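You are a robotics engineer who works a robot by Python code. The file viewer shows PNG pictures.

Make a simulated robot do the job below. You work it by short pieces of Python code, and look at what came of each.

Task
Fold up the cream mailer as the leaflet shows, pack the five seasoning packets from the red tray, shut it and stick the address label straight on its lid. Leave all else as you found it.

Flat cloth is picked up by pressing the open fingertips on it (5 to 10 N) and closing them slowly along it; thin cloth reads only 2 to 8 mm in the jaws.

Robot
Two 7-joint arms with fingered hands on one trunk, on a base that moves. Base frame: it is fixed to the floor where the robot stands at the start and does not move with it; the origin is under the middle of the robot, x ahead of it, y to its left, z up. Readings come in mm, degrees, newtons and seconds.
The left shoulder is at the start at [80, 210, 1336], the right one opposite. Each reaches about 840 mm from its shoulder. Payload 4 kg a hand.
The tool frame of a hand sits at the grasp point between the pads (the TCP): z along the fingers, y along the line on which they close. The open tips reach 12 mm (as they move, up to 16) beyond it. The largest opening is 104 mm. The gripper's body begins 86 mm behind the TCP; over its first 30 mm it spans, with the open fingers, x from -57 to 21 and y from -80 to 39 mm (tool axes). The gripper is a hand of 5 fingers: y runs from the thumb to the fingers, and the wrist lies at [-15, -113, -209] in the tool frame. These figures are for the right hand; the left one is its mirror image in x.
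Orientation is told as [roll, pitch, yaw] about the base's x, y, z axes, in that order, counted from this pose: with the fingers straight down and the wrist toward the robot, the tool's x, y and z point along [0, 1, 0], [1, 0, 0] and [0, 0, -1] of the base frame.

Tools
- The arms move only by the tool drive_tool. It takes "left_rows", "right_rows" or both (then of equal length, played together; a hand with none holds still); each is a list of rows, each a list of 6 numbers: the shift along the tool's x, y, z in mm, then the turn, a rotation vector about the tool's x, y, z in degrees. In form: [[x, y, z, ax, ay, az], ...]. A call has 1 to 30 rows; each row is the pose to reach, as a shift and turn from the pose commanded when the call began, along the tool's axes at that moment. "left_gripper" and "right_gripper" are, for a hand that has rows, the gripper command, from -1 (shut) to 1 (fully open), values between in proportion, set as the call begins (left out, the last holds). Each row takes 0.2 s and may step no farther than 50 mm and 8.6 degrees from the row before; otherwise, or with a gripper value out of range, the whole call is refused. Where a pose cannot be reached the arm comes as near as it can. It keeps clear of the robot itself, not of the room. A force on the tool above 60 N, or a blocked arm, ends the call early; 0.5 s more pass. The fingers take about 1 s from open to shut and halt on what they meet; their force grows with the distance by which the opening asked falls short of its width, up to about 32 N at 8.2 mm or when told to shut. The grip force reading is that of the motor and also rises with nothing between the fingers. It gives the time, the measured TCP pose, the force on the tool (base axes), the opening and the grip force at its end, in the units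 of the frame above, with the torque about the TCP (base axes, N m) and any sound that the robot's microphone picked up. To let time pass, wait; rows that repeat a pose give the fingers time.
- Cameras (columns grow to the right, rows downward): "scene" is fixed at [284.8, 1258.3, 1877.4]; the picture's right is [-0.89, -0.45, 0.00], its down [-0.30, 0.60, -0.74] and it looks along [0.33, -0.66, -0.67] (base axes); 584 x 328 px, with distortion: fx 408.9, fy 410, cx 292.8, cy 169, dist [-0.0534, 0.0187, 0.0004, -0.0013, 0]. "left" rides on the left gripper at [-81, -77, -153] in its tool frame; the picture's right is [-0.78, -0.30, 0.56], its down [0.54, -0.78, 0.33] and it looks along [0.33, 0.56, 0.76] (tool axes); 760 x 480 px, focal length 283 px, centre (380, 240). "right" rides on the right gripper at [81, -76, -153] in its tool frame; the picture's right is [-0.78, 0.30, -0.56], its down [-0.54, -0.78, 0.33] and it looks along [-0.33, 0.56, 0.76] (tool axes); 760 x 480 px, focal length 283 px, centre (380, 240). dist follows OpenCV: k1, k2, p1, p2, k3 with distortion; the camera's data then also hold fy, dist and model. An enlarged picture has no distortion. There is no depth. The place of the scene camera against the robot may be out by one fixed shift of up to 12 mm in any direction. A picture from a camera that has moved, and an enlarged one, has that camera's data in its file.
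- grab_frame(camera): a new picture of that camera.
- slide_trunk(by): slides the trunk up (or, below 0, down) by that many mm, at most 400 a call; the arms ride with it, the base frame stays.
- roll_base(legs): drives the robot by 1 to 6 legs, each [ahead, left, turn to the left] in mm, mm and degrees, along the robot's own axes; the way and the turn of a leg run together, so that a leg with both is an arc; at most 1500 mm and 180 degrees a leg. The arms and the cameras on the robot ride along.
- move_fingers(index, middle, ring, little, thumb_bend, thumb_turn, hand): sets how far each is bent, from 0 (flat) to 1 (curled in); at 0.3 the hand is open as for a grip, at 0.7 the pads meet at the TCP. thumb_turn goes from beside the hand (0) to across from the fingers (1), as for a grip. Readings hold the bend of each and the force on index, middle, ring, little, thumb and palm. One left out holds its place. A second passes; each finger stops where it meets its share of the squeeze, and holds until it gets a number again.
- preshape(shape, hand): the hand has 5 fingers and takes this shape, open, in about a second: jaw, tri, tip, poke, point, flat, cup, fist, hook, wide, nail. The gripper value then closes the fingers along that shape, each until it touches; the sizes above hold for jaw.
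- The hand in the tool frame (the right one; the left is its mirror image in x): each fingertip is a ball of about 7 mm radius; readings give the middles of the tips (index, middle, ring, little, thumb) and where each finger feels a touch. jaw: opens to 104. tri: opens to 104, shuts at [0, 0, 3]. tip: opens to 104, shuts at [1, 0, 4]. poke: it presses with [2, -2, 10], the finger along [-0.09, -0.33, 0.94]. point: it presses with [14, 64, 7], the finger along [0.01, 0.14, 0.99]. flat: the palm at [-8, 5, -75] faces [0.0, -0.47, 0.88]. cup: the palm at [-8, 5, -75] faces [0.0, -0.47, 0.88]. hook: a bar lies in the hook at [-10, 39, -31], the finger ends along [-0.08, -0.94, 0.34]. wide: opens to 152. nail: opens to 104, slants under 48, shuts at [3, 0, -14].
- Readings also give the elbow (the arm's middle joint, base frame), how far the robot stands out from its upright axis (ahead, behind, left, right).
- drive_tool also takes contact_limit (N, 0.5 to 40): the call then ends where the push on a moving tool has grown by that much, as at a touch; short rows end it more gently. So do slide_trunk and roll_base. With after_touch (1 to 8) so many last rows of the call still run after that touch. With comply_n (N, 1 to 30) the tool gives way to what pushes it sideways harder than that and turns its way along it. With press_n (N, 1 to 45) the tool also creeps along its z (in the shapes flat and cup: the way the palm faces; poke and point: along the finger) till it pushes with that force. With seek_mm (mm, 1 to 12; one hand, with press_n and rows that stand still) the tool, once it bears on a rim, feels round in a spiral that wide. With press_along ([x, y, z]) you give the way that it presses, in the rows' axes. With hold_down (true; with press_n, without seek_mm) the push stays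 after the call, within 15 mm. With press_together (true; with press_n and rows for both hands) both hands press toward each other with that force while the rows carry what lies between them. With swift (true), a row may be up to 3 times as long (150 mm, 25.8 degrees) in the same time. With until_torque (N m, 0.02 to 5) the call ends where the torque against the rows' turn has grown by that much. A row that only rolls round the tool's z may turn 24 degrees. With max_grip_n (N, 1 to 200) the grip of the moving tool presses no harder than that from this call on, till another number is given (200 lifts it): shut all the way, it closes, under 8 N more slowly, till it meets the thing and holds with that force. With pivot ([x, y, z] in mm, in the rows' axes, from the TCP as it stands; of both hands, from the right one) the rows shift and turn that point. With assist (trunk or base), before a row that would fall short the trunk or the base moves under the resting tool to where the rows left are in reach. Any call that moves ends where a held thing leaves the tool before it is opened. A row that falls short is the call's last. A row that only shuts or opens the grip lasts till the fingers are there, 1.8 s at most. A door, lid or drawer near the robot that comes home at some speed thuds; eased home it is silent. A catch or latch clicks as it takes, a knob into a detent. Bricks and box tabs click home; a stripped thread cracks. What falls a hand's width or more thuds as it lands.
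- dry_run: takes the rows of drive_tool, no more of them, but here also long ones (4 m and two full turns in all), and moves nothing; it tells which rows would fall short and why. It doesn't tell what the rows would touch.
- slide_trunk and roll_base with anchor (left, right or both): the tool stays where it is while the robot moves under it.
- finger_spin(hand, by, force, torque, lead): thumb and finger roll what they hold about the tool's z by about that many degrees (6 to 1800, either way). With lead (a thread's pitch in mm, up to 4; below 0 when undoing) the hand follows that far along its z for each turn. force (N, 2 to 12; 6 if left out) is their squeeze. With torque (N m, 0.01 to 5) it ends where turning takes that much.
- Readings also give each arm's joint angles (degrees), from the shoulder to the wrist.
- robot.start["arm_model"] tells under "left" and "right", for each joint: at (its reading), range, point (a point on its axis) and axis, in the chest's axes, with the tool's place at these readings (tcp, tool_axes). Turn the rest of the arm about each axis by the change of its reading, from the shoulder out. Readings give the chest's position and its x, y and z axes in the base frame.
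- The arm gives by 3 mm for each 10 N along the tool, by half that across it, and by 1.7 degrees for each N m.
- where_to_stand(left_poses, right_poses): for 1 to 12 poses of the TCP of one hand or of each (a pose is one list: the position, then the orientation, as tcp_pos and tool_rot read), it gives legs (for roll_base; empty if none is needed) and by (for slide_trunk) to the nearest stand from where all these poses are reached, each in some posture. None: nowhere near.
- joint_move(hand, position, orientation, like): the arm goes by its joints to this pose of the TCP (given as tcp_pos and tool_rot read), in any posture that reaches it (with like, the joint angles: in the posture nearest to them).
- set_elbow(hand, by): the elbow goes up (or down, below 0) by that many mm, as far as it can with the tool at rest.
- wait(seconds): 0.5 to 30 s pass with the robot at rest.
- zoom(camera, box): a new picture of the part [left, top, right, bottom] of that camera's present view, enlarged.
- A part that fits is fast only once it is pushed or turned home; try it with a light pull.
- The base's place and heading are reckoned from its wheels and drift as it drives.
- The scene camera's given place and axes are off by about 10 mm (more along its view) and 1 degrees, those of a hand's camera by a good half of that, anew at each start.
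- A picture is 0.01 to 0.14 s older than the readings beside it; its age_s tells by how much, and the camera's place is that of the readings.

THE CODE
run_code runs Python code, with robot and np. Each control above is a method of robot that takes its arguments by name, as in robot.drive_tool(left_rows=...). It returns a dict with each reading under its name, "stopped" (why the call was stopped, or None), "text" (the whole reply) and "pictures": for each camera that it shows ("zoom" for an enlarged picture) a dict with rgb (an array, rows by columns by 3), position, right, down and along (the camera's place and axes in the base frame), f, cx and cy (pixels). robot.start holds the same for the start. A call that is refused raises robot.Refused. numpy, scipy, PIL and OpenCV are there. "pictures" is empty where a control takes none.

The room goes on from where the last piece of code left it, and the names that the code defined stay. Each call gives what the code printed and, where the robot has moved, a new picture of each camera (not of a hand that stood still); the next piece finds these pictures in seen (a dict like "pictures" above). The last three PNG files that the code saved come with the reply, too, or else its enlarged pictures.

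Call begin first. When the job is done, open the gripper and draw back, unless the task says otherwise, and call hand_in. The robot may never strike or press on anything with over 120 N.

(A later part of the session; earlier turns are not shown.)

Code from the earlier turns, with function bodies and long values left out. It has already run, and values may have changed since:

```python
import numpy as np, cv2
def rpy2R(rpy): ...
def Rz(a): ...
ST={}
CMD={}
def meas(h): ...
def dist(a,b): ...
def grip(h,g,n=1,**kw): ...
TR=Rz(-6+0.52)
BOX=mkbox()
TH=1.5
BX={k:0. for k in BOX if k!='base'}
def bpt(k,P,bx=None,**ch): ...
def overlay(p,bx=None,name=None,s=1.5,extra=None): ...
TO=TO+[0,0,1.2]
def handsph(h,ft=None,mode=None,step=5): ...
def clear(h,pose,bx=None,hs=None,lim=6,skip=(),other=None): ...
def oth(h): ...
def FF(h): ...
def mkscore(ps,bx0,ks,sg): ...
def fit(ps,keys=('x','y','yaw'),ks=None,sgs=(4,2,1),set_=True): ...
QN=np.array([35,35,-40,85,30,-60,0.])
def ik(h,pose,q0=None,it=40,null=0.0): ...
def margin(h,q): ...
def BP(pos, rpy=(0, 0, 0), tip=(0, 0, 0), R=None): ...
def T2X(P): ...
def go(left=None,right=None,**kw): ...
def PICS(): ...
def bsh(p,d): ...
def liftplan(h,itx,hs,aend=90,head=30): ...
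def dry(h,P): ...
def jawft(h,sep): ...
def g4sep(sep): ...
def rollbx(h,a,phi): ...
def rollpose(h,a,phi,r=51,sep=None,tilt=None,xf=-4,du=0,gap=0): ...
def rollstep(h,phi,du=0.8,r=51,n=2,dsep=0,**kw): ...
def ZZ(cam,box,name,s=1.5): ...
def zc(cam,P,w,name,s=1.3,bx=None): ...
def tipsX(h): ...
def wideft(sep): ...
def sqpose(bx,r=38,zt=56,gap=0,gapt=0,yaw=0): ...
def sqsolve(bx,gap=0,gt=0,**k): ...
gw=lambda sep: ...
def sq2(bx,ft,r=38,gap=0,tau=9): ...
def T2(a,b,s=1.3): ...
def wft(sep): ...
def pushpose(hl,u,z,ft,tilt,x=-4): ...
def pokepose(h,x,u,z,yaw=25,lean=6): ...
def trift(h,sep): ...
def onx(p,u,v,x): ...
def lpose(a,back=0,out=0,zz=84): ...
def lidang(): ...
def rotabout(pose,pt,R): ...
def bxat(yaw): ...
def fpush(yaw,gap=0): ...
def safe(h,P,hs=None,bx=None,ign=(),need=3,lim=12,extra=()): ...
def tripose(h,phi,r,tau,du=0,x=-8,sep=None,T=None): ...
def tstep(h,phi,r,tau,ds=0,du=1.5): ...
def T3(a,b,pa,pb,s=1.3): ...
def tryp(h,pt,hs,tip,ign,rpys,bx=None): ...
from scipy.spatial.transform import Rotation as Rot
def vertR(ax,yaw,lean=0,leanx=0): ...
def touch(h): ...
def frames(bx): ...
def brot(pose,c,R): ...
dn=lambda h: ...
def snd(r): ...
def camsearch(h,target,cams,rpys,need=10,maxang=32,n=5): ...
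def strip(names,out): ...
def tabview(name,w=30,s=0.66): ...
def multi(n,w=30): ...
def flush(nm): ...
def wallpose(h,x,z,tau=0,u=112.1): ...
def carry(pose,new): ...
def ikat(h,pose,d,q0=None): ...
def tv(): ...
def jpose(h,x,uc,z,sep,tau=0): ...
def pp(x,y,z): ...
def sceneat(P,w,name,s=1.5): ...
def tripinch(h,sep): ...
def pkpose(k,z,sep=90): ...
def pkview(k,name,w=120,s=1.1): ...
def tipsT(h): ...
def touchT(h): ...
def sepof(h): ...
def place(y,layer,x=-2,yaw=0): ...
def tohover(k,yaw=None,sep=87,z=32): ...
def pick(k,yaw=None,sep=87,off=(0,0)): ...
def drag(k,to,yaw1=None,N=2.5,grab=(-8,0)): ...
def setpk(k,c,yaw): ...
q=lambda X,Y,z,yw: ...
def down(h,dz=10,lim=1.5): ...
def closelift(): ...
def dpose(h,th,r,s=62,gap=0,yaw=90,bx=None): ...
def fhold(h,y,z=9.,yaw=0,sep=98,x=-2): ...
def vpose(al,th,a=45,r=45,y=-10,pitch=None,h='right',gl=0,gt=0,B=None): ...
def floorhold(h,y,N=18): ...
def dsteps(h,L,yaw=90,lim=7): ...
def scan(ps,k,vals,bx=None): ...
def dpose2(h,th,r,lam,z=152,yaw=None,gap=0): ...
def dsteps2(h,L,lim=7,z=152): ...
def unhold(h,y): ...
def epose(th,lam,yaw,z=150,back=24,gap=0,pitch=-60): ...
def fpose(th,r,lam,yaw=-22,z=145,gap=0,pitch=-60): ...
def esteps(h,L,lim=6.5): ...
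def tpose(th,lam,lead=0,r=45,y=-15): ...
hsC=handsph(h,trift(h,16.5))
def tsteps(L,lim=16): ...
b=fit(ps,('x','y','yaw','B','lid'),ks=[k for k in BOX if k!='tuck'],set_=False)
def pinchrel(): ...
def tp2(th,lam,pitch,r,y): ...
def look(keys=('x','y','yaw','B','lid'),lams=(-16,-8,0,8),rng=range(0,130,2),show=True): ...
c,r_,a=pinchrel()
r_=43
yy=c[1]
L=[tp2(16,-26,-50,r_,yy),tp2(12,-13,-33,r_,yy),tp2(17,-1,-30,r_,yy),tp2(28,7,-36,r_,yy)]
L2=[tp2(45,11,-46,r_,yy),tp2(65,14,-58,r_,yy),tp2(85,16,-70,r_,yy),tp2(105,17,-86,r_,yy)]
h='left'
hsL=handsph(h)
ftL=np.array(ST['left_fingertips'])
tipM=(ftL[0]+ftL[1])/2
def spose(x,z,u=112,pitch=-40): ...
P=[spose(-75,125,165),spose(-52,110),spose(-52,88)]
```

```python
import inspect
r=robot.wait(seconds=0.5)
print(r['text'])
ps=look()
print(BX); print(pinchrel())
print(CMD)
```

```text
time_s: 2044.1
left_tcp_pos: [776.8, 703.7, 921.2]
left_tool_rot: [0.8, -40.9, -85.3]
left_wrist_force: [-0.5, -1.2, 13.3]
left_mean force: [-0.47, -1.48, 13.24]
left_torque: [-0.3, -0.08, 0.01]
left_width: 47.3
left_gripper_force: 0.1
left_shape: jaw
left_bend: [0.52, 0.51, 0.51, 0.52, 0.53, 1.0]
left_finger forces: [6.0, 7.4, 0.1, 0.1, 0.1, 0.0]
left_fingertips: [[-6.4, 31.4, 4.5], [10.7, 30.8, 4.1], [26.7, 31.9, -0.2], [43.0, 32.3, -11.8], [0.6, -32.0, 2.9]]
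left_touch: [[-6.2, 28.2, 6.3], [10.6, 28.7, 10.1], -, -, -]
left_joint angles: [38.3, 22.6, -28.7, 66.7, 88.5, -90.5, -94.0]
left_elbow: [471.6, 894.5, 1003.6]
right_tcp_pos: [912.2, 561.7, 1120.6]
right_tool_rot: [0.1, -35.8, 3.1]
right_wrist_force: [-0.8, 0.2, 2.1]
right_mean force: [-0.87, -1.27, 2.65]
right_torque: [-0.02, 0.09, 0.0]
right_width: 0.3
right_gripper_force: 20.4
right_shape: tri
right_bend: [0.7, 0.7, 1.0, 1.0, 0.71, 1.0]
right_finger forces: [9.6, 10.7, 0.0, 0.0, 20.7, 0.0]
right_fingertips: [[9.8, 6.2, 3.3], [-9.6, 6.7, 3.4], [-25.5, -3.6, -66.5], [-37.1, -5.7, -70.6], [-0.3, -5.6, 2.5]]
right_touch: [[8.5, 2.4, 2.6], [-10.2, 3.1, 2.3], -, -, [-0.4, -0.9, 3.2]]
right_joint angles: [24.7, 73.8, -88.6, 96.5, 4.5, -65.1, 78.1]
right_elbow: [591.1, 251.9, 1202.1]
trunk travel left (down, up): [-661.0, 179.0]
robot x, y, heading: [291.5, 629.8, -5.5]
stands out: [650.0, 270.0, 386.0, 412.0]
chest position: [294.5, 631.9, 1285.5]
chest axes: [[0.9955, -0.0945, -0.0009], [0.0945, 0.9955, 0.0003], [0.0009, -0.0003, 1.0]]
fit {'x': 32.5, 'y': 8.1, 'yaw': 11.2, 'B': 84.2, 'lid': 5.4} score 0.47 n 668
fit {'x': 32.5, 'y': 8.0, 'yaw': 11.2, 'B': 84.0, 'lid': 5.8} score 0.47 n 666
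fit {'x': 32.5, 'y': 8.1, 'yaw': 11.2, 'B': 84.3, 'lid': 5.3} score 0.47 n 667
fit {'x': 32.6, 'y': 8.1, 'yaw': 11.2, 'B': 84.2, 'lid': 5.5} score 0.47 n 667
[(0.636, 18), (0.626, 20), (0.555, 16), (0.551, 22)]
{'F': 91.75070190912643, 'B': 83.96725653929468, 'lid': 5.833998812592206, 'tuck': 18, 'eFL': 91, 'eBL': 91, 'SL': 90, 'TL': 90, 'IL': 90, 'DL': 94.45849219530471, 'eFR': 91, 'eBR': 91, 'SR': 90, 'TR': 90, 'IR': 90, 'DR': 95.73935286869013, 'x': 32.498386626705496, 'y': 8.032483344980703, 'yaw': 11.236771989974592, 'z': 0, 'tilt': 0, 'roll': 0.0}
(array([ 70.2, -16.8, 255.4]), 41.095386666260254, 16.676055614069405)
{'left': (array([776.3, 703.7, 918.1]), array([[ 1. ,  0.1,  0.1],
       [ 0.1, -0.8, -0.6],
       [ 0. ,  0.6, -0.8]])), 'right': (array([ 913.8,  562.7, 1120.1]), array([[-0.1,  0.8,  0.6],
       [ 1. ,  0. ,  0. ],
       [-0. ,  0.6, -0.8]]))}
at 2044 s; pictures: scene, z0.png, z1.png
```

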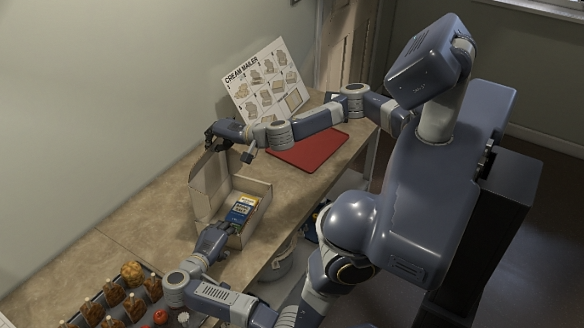

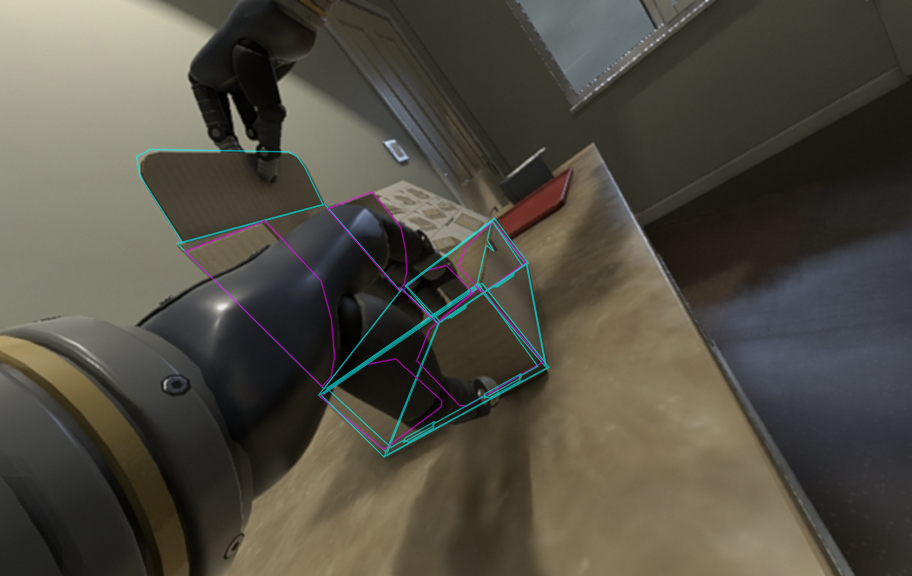

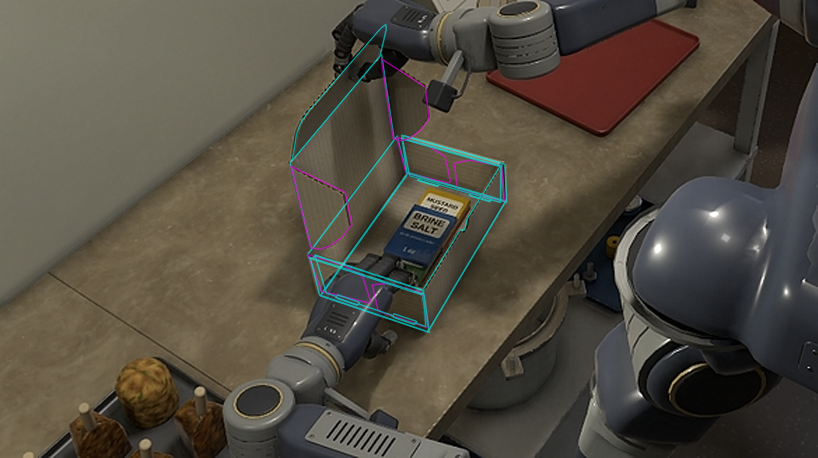

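```python
h='right'; f0=np.zeros(3)
L=[tp2(30,6,-40,41,-16),tp2(45,11,-46,41,-16)]
for p,b_,f in L: print(f.round(1))
print(tsteps(L)); ps=look(); print(pinchrel(), FF('left'))
```

```text
[ 79.9 -16.  252.7]
[ 86.1 -16.  247.4]
30 None [-1.3 -0.3  3.9] [11.2, 11.0, 0.0, 0.0, 22.4, 0.0] 12.0 [-0.02, 0.16, -0.01]
  !off right [4.8 0.2]
45 None [-1.4 -0.2  8.8] [15.7, 8.9, 0.0, 0.1, 22.4, 0.1] 12.2 [0.01, 0.11, -0.05]
True
fit {'x': 32.9, 'y': 9.3, 'yaw': 11.6, 'B': 76.4, 'lid': 25.8} score 0.38 n 566
fit {'x': 32.7, 'y': 9.3, 'yaw': 11.6, 'B': 83.2, 'lid': -1.3} score 0.48 n 589
fit {'x': 32.7, 'y': 9.4, 'yaw': 11.6, 'B': 83.1, 'lid': -1.0} score 0.48 n 588
fit {'x': 32.8, 'y': 9.5, 'yaw': 11.7, 'B': 82.3, 'lid': 1.1} score 0.48 n 591
[(0.558, 34), (0.556, 32), (0.491, 30), (0.487, 36)]
(array([ 84.5, -18.3, 251.6]), 39.96329066011382, 23.245273348885064) [ 0.6 -1.  13.1]
at 2047 s; pictures: scene, right, z0.png, z1.png
```

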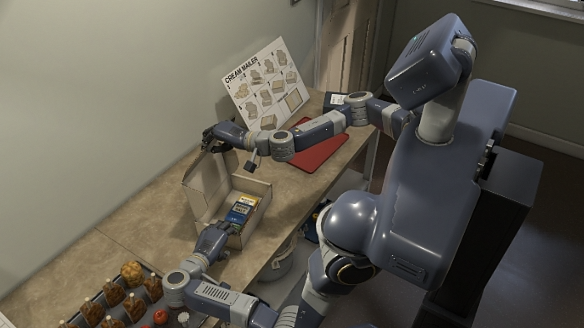

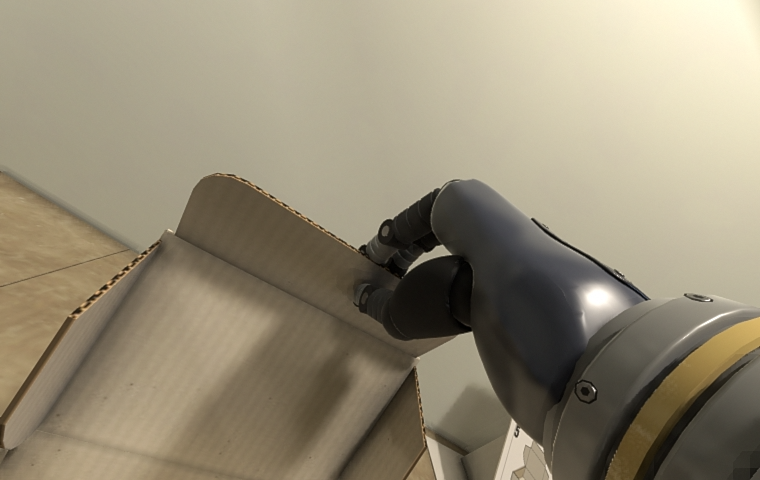

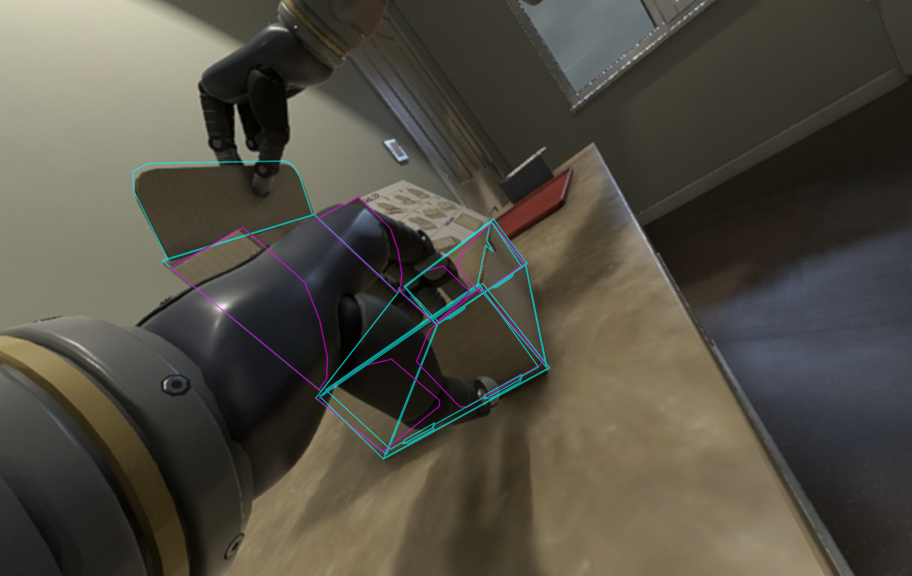

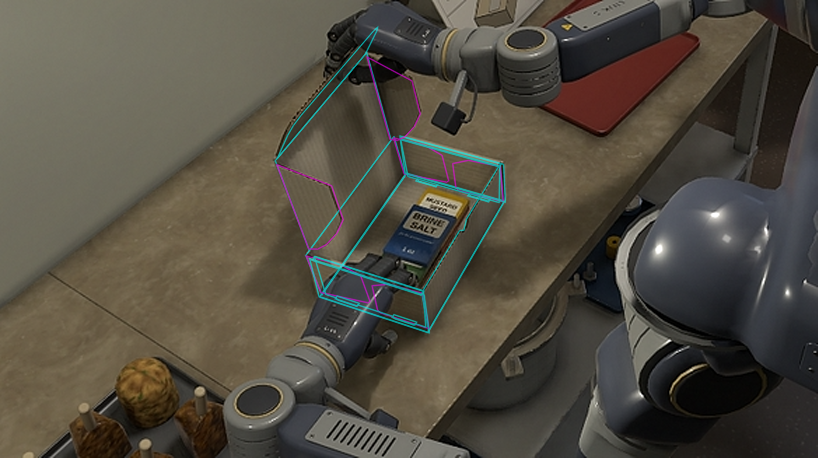

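```python
BX['B']=83.5; BX['lid']=-0.5
L=[tp2(55,12.5,-52,40,-17),tp2(65,14,-58,40,-17)]
for p,b_,f in L: print(f.round(1))
print(tsteps(L)); ps=look(keys=('x','y','yaw','lid'),lams=(0,8,16)); print(pinchrel(), FF('left'))
```

```text
[ 86.3 -17.  242.1]
[ 86.  -17.  236.9]
  !off right [5.6 0.4]
55 None [-0.6 -0.6  9.3] [13.3, 10.6, 0.0, 0.1, 19.8, 0.0] 12.0 [0.02, 0.04, -0.01]
  !off right [4.7 0.6]
65 None [-2.1 -0.1  8.5] [15.6, 9.8, 0.0, 0.0, 20.1, 0.0] 11.6 [0.04, -0.01, -0.11]
True
fit {'x': 32.8, 'y': 9.2, 'yaw': 11.6, 'lid': -6.1} score 0.52 n 547
fit {'x': 32.8, 'y': 9.2, 'yaw': 11.6, 'lid': -6.0} score 0.52 n 547
fit {'x': 32.8, 'y': 9.2, 'yaw': 11.7, 'lid': -6.1} score 0.52 n 547
[(0.644, 60), (0.598, 58), (0.581, 62), (0.505, 56)]
(array([ 83.3, -17.5, 241.5]), 41.82160316076845, 46.13239008377609) [ 0.7 -2.4 12.5]
at 2049 s; pictures: scene, right, z0.png, z1.png
```

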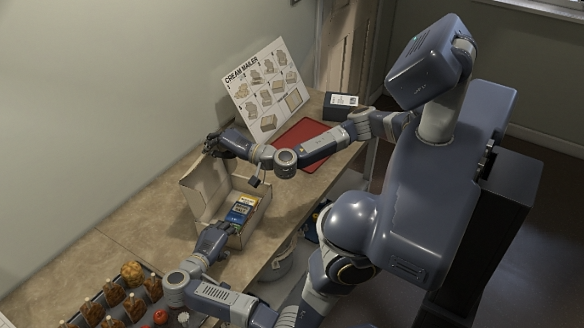

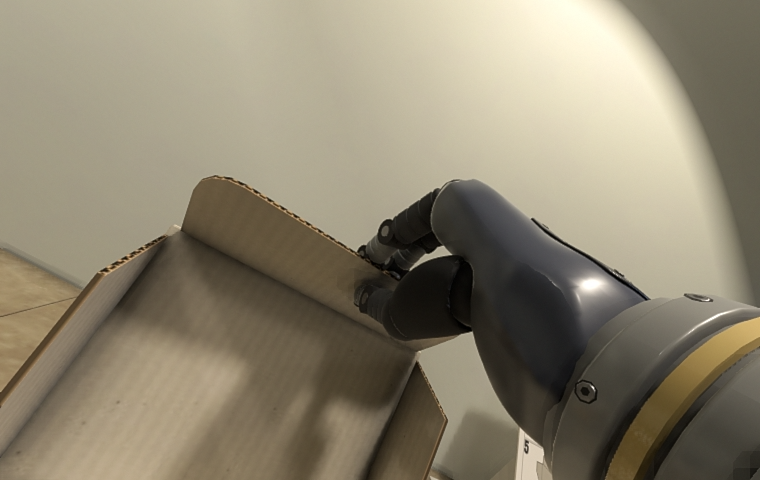

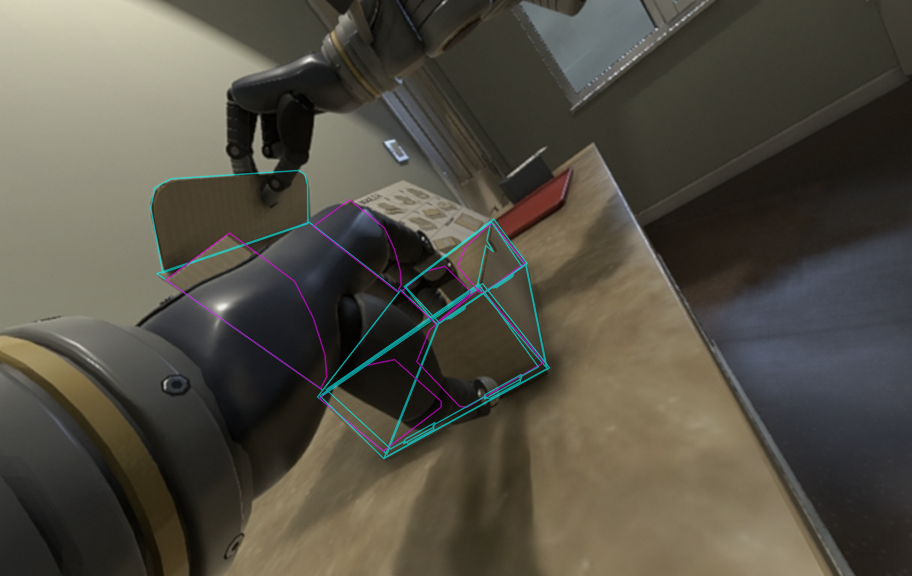

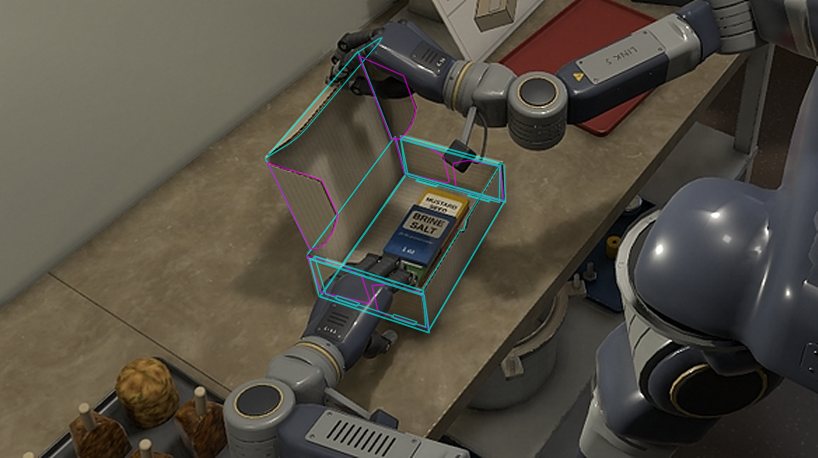

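```python
L=[tp2(76,15,-64,41,-17),tp2(88,16,-71,41,-17)]
for p,b_,f in L: print(f.round(1))
print(tsteps(L)); ps=look(keys=('x','y','yaw','lid'),lams=(8,16)); print(pinchrel(), FF('left'))
```

```text
[ 83.6 -17.  230.9]
[ 82.9 -17.  223.1]
76 None [-0.7 -0.8  6.7] [13.8, 9.8, 0.0, 0.0, 18.1, 0.0] 12.2 [0.04, -0.02, -0.01]
88 None [-1.4  0.6  6.1] [12.7, 8.9, 0.1, 0.0, 16.5, 0.0] 12.6 [0.02, -0.05, 0.01]
True
fit {'x': 32.8, 'y': 9.3, 'yaw': 11.7, 'lid': -9.1} score 0.51 n 475
fit {'x': 32.8, 'y': 9.3, 'yaw': 11.7, 'lid': -9.1} score 0.51 n 475
[(0.714, 84), (0.706, 86), (0.532, 88), (0.525, 82)]
(array([ 81.7, -18.6, 225.1]), 41.85672493913739, 69.85078186804623) [-0.2 -0.8 12.5]
at 2051 s; pictures: scene, right, z0.png, z1.png
```

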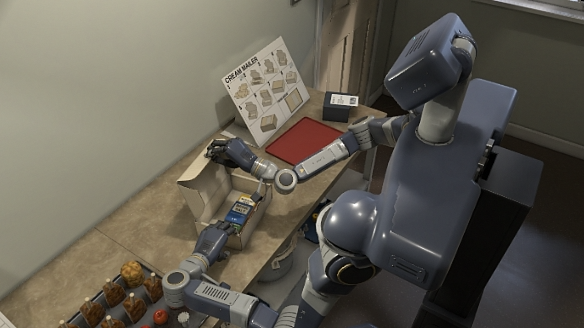

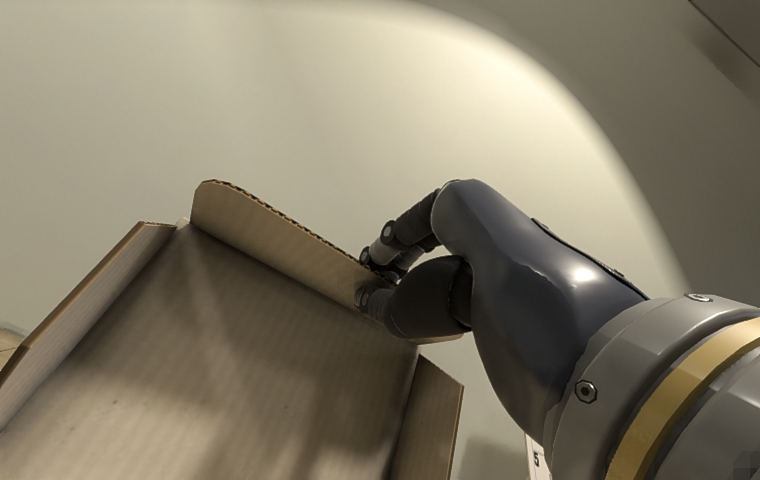

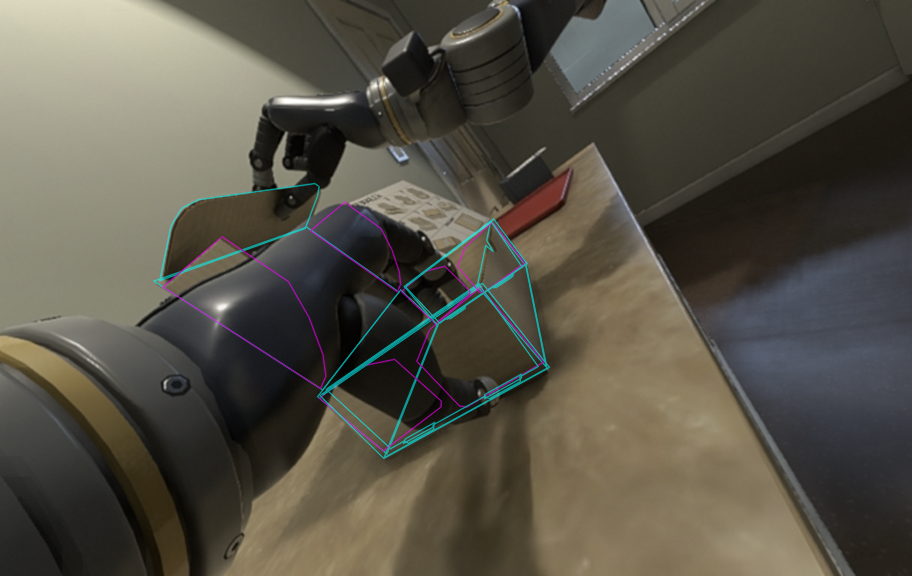

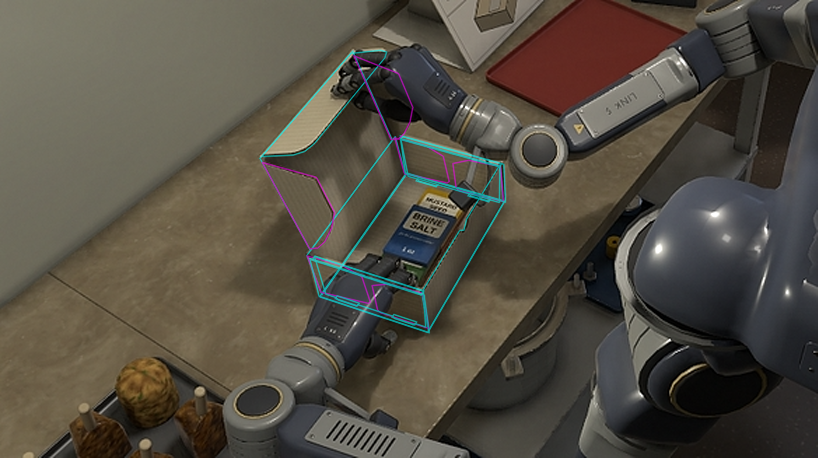

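```python
L=[tp2(98,16.5,-78,42,-18),tp2(107,16.5,-84,42,-18)]
for p,b_,f in L: print(f.round(1))
print(tsteps(L)); ps=look(keys=('x','y','yaw','lid'),lams=(16,)); print(pinchrel(), FF('left'))
```

```text
[ 81.6 -18.  216.2]
[ 81.1 -18.  209.7]
98 None [-0.7  1.9  5.1] [12.6, 8.2, 0.0, 0.0, 16.1, 0.0] 12.6 [0.02, -0.04, 0.01]
107 None [-0.9  1.6  5.7] [13.3, 8.5, 0.1, 0.0, 16.4, 0.1] 11.6 [0.04, -0.06, 0.01]
True
fit {'x': 32.2, 'y': 10.0, 'yaw': 11.5, 'lid': -9.4} score 0.53 n 439
[(0.737, 104), (0.634, 102), (0.613, 106), (0.457, 120)]
(array([ 80.6, -19.8, 212.1]), 41.09943383093111, 87.69173082709393) [-0.8 -2.4 13.7]
at 2053 s; pictures: scene, right, z0.png, z1.png
```

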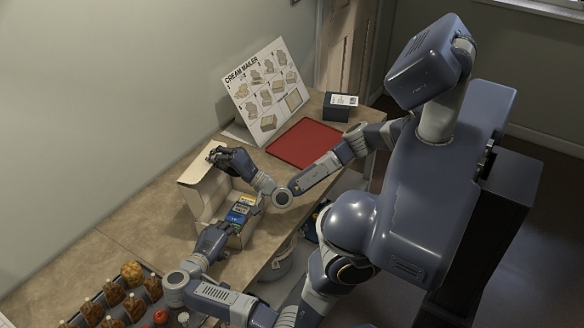

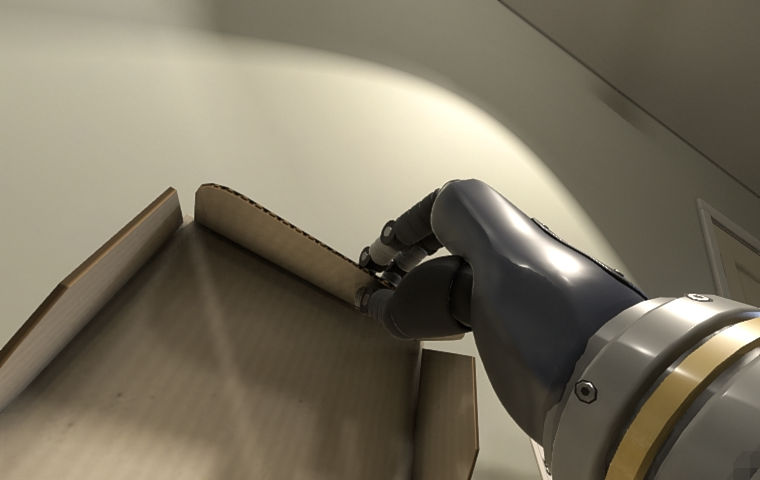

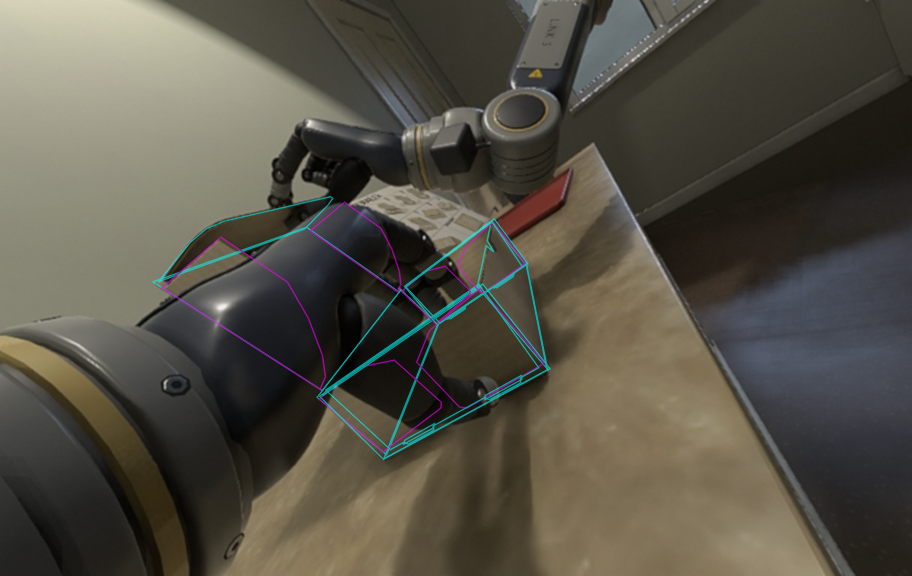

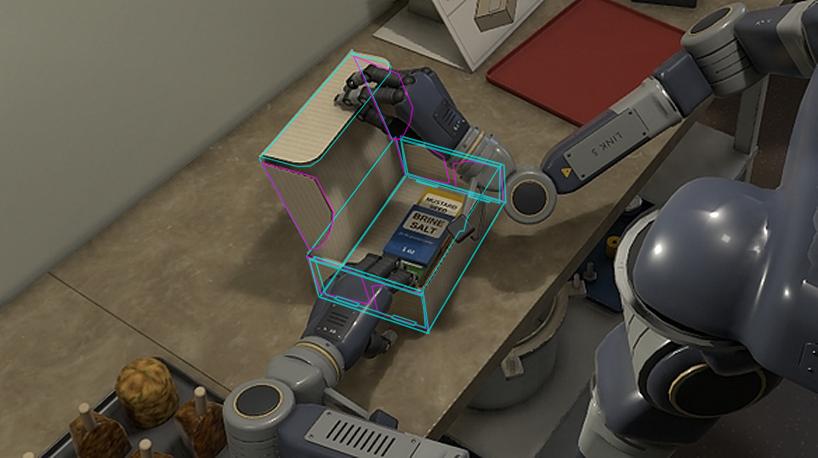

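```python
L=[tp2(92,11,-78,41,-19),tp2(80,6,-74,41,-19),tp2(70,1,-72,41,-19)]
for p,b_,f in L: print(f.round(1))
print(tsteps(L)); ps=look(keys=('x','y','yaw','B','lid'),lams=(0,)); print(pinchrel(), FF('left'))
```

```text
[ 69.2 -19.  219.7]
[ 57.8 -19.  226.5]
[ 46.3 -19.  230.7]
92 None [-1.5  3.4  3.4] [13.2, 6.5, 0.0, 0.0, 17.3, 0.0] 11.8 [0.07, 0.0, 0.03]
80 None [-0.7  2.1  2. ] [13.6, 6.4, 0.0, 0.0, 18.0, 0.0] 11.8 [0.11, 0.01, -0.02]
70 None [-0.1  2.8  0.3] [13.0, 5.5, 0.1, 0.0, 18.4, 0.0] 12.0 [0.09, 0.03, -0.07]
True
fit {'x': 32.3, 'y': 9.0, 'yaw': 11.3, 'B': 83.1, 'lid': 6.3} score 0.47 n 503
[(0.736, 72), (0.695, 74), (0.586, 70), (0.506, 76)]
(array([ 43.2, -18.4, 229.9]), 42.988634652309806, 71.0463770463876) [-0.2 -2.2 14.3]
at 2058 s; pictures: scene, right, z0.png, z1.png
```

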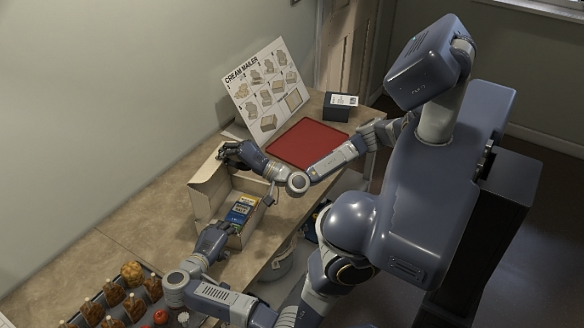

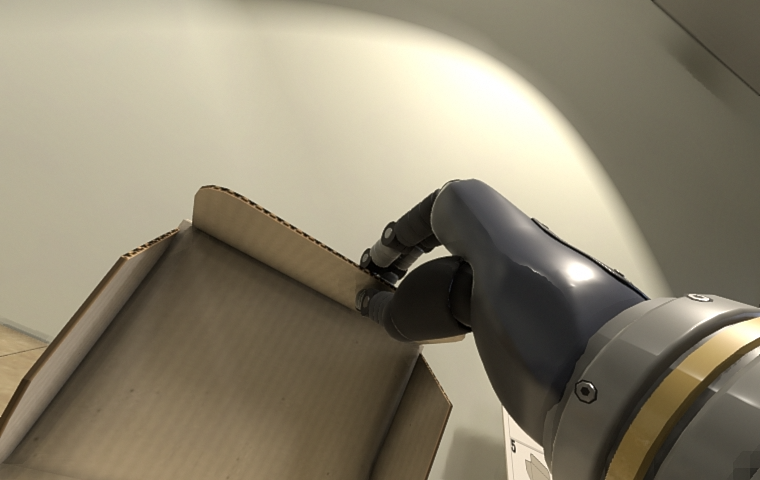

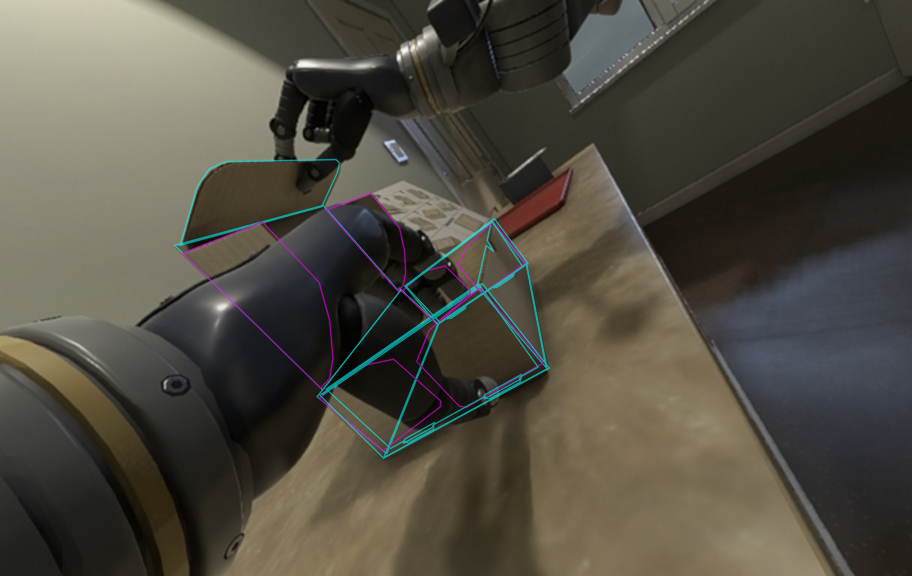

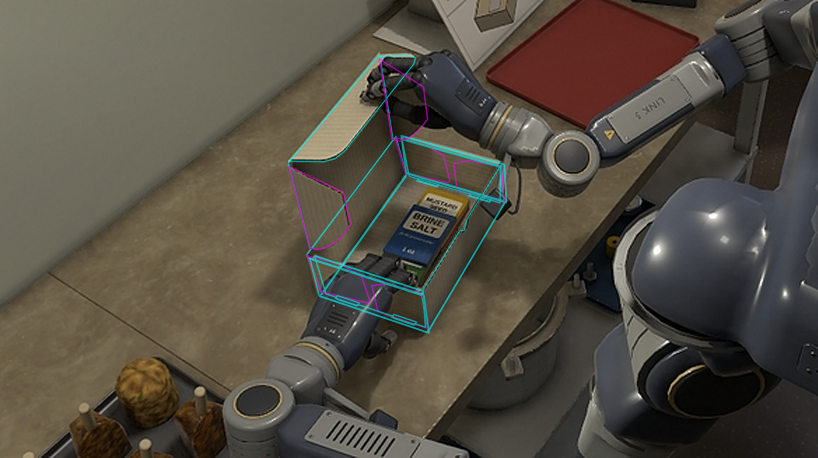

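```python
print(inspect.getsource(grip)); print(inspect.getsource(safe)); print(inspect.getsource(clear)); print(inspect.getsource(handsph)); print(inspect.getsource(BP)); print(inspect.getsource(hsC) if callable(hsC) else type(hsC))
r=grip('right',g4sep(50),4,max_grip_n=200); print(r['stopped'],sepof('right'),FF('right'),ST['right_finger forces'])
p0,R0=CMD['right']
r=go(right=(p0-R0[:,2]*45,R0),mm=8,hold=1); print(r['stopped'],FF('right'),ST['right_finger forces'])
r=go(right=(p0-R0[:,2]*85+np.array([0,0,15]),R0),mm=10,hold=1); print(r['stopped'],FF('right'),ST['right_finger forces'])
ps=look(keys=('x','y','yaw','B','lid'),lams=(0,-10,-18)); print(BX)
```

```text
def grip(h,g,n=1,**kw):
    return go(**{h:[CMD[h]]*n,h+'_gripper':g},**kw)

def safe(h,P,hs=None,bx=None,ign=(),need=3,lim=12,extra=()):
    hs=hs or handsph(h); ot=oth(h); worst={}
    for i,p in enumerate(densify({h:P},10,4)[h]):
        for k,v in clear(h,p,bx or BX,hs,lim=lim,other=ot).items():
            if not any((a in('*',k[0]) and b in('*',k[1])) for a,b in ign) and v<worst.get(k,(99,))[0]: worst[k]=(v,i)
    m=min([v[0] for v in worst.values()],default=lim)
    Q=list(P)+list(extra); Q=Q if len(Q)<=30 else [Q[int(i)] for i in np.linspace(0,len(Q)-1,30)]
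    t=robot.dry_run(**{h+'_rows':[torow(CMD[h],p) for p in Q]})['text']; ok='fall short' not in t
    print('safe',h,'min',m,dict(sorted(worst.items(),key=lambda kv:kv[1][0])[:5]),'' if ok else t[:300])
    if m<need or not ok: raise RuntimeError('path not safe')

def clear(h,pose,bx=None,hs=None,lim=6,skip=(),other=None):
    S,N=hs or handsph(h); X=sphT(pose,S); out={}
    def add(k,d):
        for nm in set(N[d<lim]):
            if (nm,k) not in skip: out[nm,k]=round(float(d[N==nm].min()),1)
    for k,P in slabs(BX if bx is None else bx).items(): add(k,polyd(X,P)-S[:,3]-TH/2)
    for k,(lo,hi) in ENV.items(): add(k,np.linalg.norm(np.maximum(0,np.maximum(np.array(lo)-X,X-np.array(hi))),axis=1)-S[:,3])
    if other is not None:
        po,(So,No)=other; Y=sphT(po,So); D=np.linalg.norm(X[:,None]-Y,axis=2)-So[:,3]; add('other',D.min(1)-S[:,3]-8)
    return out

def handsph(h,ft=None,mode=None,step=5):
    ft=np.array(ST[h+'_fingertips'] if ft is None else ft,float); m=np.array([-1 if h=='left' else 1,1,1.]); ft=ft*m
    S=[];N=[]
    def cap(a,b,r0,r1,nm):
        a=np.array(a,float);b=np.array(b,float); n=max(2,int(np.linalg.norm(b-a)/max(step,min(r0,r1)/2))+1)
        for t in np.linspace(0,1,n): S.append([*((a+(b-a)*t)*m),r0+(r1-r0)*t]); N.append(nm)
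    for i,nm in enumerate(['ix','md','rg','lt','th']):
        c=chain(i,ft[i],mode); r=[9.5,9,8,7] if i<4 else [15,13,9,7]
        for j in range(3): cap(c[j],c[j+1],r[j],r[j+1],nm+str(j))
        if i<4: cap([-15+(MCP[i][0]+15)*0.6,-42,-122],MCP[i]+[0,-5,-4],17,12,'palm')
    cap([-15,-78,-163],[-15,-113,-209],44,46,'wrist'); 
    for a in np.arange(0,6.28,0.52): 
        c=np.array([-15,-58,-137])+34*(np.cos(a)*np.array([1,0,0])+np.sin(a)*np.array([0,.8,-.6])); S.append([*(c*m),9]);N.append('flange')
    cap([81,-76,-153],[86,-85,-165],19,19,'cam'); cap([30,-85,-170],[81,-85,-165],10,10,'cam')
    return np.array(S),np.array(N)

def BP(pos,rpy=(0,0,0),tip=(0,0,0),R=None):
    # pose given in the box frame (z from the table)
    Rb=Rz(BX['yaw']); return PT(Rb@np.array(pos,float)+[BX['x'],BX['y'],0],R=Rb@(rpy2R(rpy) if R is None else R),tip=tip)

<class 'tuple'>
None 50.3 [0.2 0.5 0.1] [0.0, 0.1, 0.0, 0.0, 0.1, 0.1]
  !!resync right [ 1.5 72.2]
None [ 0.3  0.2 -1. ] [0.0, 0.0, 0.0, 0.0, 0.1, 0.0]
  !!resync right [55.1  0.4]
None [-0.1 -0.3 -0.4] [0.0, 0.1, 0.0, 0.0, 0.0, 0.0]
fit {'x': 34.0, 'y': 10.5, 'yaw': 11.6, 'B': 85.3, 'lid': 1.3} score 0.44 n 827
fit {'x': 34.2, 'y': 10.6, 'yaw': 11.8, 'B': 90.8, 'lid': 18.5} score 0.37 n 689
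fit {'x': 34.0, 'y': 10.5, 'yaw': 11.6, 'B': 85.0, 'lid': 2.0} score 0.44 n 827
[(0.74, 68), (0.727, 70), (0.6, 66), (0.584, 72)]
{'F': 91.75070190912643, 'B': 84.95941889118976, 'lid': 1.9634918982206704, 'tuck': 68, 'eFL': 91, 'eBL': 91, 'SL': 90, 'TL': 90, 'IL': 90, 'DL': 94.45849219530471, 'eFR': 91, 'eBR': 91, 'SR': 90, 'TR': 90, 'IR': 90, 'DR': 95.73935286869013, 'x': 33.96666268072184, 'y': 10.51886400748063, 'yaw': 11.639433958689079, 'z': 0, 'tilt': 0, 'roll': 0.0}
at 2065 s; pictures: scene, right, z0.png, z1.png
```

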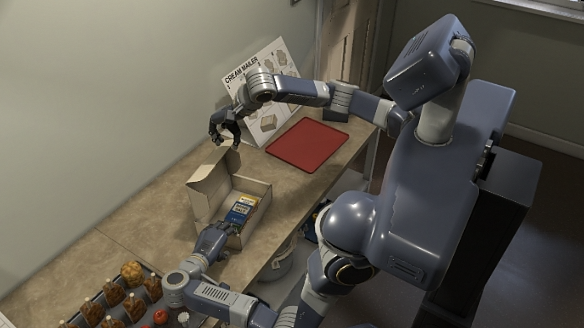

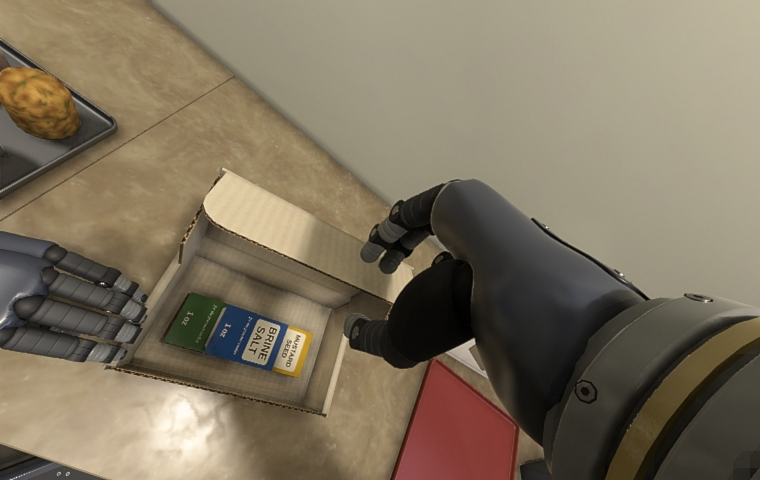

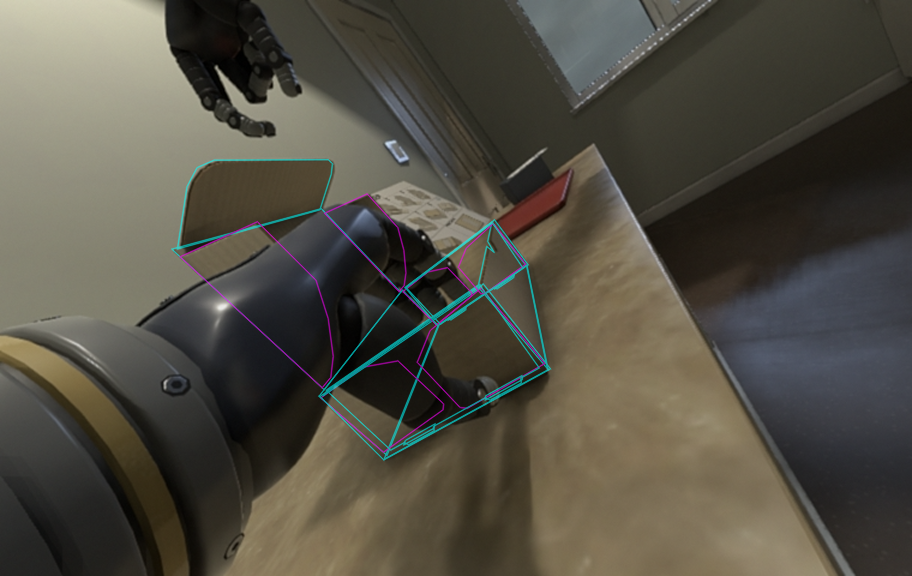

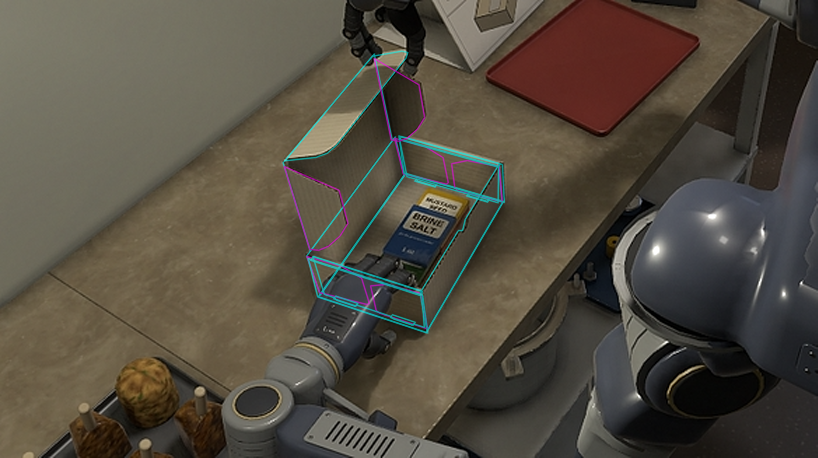

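```python
import types
def usedglobals():
    out={}
    for k,v in list(globals().items()):
        if isinstance(v,types.FunctionType) and v.__globals__ is globals():
            st=[v.__code__]
            while st:
                c=st.pop(); st+= [x for x in c.co_consts if isinstance(x,types.CodeType)]
                import dis
                for ins in dis.get_instructions(c):
                    if ins.opname=='LOAD_GLOBAL' and ins.argval in globals() and not callable(globals()[ins.argval]) and not isinstance(globals()[ins.argval],types.ModuleType): out.setdefault(ins.argval,set()).add(k)
    return out
UG=usedglobals(); print({k:sorted(v)[:3] for k,v in UG.items()})
print(ST['right_tcp_pos'],ST['right_tool_rot'],ST['right_joint angles'],ST['left_tcp_pos'],ST['left_tool_rot']); print(CMD)
```

```text
{'robot': ['Z', 'ZZ', '_go'], 'R0': ['R2rpy', 'rpy2R'], 'LAST': ['_go', '_go2', 'upd'], 'ST': ['FF', '_go', '_upd'], 'CMD': ['_go', '_go2', 'bshift'], 'AM': ['fk'], 'AMn': ['fkj', 'ik', 'margin'], 'TR': ['B2T', 'FF', 'PT'], 'TO': ['B2T', 'T2B', 'reanchor'], 'VIEWS': ['survey'], 'HM': ['comp', 'vis'], 'nF': ['unpack'], 'TH': ['boxhid', 'clear', 'dpose'], 'BOX': ['boxhid', 'desc', 'escore'], 'BX': ['BP', 'T2X', 'bpose'], 'tp': ['q'], 'Rr': ['W'], 'tt': ['W', 'hk', 'hookpose'], 'MCP': ['chain', 'handsph'], 'LL': ['chain'], 'ENV': ['clear'], 'ixL': ['epose', 'fpose'], 'CC': ['_pic', 'fixcam'], 'ES': ['mkscore'], 'mt': ['ipose'], 'tpn': ['tpose'], 'SCT': ['fixcam'], 'QN': ['ikat', 'jmove'], 'g': ['tiltpose'], 'Rg': ['tiltpose'], 'it': ['ap', 'bpose', 'ep'], 'R0f': ['ins'], 'e': ['hk'], 'hd': ['hk'], 'Rh': ['hk'], 'RP': ['pp'], 'pkL': ['pp'], 'hp0': ['hookpose'], 'fd': ['ap'], 'R_': ['ap'], 'f0': ['dsteps', 'dsteps2', 'esteps'], 'za': ['T2'], 'zb': ['T2'], 'pk': ['pokepose'],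 'itR': ['lpose'], 'thT': ['bxat'], 'thX': ['bxat'], 'tipT': ['fpush'], 'CAML': ['camsearch'], 'CAMR': ['camsearch'], 'AL': ['camsearch'], 'nm': ['tv'], 'PKI': ['drag', 'pick', 'pkpose'], 'PK': ['pkview', 'setpk'], 'TI': ['dpose', 'dpose2'], 'h': ['tsteps'], 'tipM': ['spose']}
[859.6, 552.5, 1152.1] [0.0, 0.2, 0.3] [14.9, 81.2, -63.2, 84.4, 46.5, -93.4, 50.8] [777.8, 704.9, 920.9] [0.7, -41.1, -85.1]
{'left': (array([776.3, 703.7, 918.1]), array([[ 1. ,  0.1,  0.1],
       [ 0.1, -0.8, -0.6],
       [ 0. ,  0.6, -0.8]])), 'right': (array([ 859.6,  552.5, 1152.1]), array([[-0.1,  0.3,  0.9],
       [ 1. ,  0. ,  0.1],
       [ 0. ,  0.9, -0.3]]))}
at 2065 s; pictures: none, as the robot has not moved
```

```python
_RREF=np.array([[0,1,0],[1,0,0],[0,0,-1.]]); R0=_RREF.copy()
def rpy2R(rpy): return Rot.from_euler('xyz',rpy,degrees=True).as_matrix()@_RREF
_TR0,_TO0=TR.copy(),TO.copy(); print(TR.round(3),TO,TH)
CMD['right']=meas('right'); print(dist(meas('left'),CMD['left']))
ps=look(keys=('x','y','yaw','B','lid','F','DL','DR'),lams=(0,),show=False); print(BX)
overlay(ps[0],BX,'z0.png',1.4)
print(BOX)
```

```text
[[ 1.   0.1  0. ]
 [-0.1  1.   0. ]
 [ 0.   0.   1. ]] [810.2 565.6 861.7] 1.5
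(3.3992442985387212, 0.8564407977814349)
fit {'x': 34.3, 'y': 10.5, 'yaw': 11.6, 'B': 83.3, 'lid': 4.8, 'F': 89.6, 'DL': 93.9, 'DR': 94.0} score 0.50 n 904
[(0.782, 68), (0.762, 66), (0.665, 70), (0.596, 64)]
{'F': 89.64862694427475, 'B': 83.31118139940463, 'lid': 4.839900769296589, 'tuck': 68, 'eFL': 91, 'eBL': 91, 'SL': 90, 'TL': 90, 'IL': 90, 'DL': 93.92434539881927, 'eFR': 91, 'eBR': 91, 'SR': 90, 'TR': 90, 'IR': 90, 'DR': 94.03468902294662, 'x': 34.33934739779083, 'y': 10.475648321691416, 'yaw': 11.616528914856303, 'z': 0, 'tilt': 0, 'roll': 0.0}
{'base': (None, None, None, [(-74, -115.5), (74, -115.5), (74, 115.5), (-74, 115.5)]), 'F': ('base', (-74, 0), (0, 1), [(-74, -112.5), (-145, -112.5), (-145, -10), (-135, 0), (-145, 10), (-145, 112.5), (-74, 112.5)]), 'B': ('base', (74, 0), (0, -1), [(74, -111.5), (145, -111.5), (145, 111.5), (74, 111.5)]), 'lid': ('B', (145, 0), (0, -1), [(145, -103.5), (289.7, -103.5), (289.7, 103.5), (145, 103.5)]), 'tuck': ('lid', (289.7, 0), (0, -1), [(289.7, -99.5), (337, -99.5), (350, -94), (355, -81), (355, 81), (350, 94), (337, 99.5), (289.7, 99.5)]), 'eFL': ('F', (0, 112.5), (1, 0), [(-77.5, 112.5), (-77.5, 178), (-81, 182), (-127, 182), (-140, 158), (-143, 112.5)]), 'eBL': ('B', (0, 111.5), (1, 0), [(77.5, 111.5), (77.5, 178), (81, 182), (127, 182), (140, 158), (143, 111.5)]), 'SL': ('base', (0, 115.5), (1, 0), [(-75.4, 115.5), (-75.4, 186.6), (75.4, 186.6), (75.4, 115.5)]), 'TL': ('SL', (0, 186.6), (1, 0), [(-72, 186.6), (-72, 193), (72, 193), (72, 186.6)]), 'IL': ('TL', (0, 193), (1, 0), [(-72, 193), (-68.5, 262.6), (-54, 262.6), (-52, 266), (-26, 266), (-24, 262.6), (24, 262.6), (26, 266), (52, 266), (54, 262.6), (68.5, 262.6), (72, 193)]), 'DL': ('lid', (0, 103.5), (1, 0), [(147, 103.5), (149, 116), (160, 131), (183, 151), (208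, 166), (261, 166), (283, 103.5)]), 'eFR': ('F', (0, -112.5), (-1, 0), [(-77.5, -112.5), (-77.5, -178), (-81, -182), (-127, -182), (-140, -158), (-143, -112.5)]), 'eBR': ('B', (0, -111.5), (-1, 0), [(77.5, -111.5), (77.5, -178), (81, -182), (127, -182), (140, -158), (143, -111.5)]), 'SR': ('base', (0, -115.5), (-1, 0), [(-75.4, -115.5), (-75.4, -186.6), (75.4, -186.6), (75.4, -115.5)]), 'TR': ('SR', (0, -186.6), (-1, 0), [(-72, -186.6), (-72, -193), (72, -193), (72, -186.6)]), 'IR': ('TR', (0, -193), (-1, 0), [(-72, -193), (-68.5, -262.6), (-54, -262.6), (-52, -266), (-26, -266), (-24, -262.6), (24, -262.6), (26, -266), (52, -266), (54, -262.6), (68.5, -262.6), (72, -193)]), 'DR': ('lid', (0, -103.5), (-1, 0), [(147, -103.5), (149, -116), (160, -131), (183, -151), (208, -166), (261, -166), (283, -103.5)])}
at 2065 s; pictures: z0.png
```

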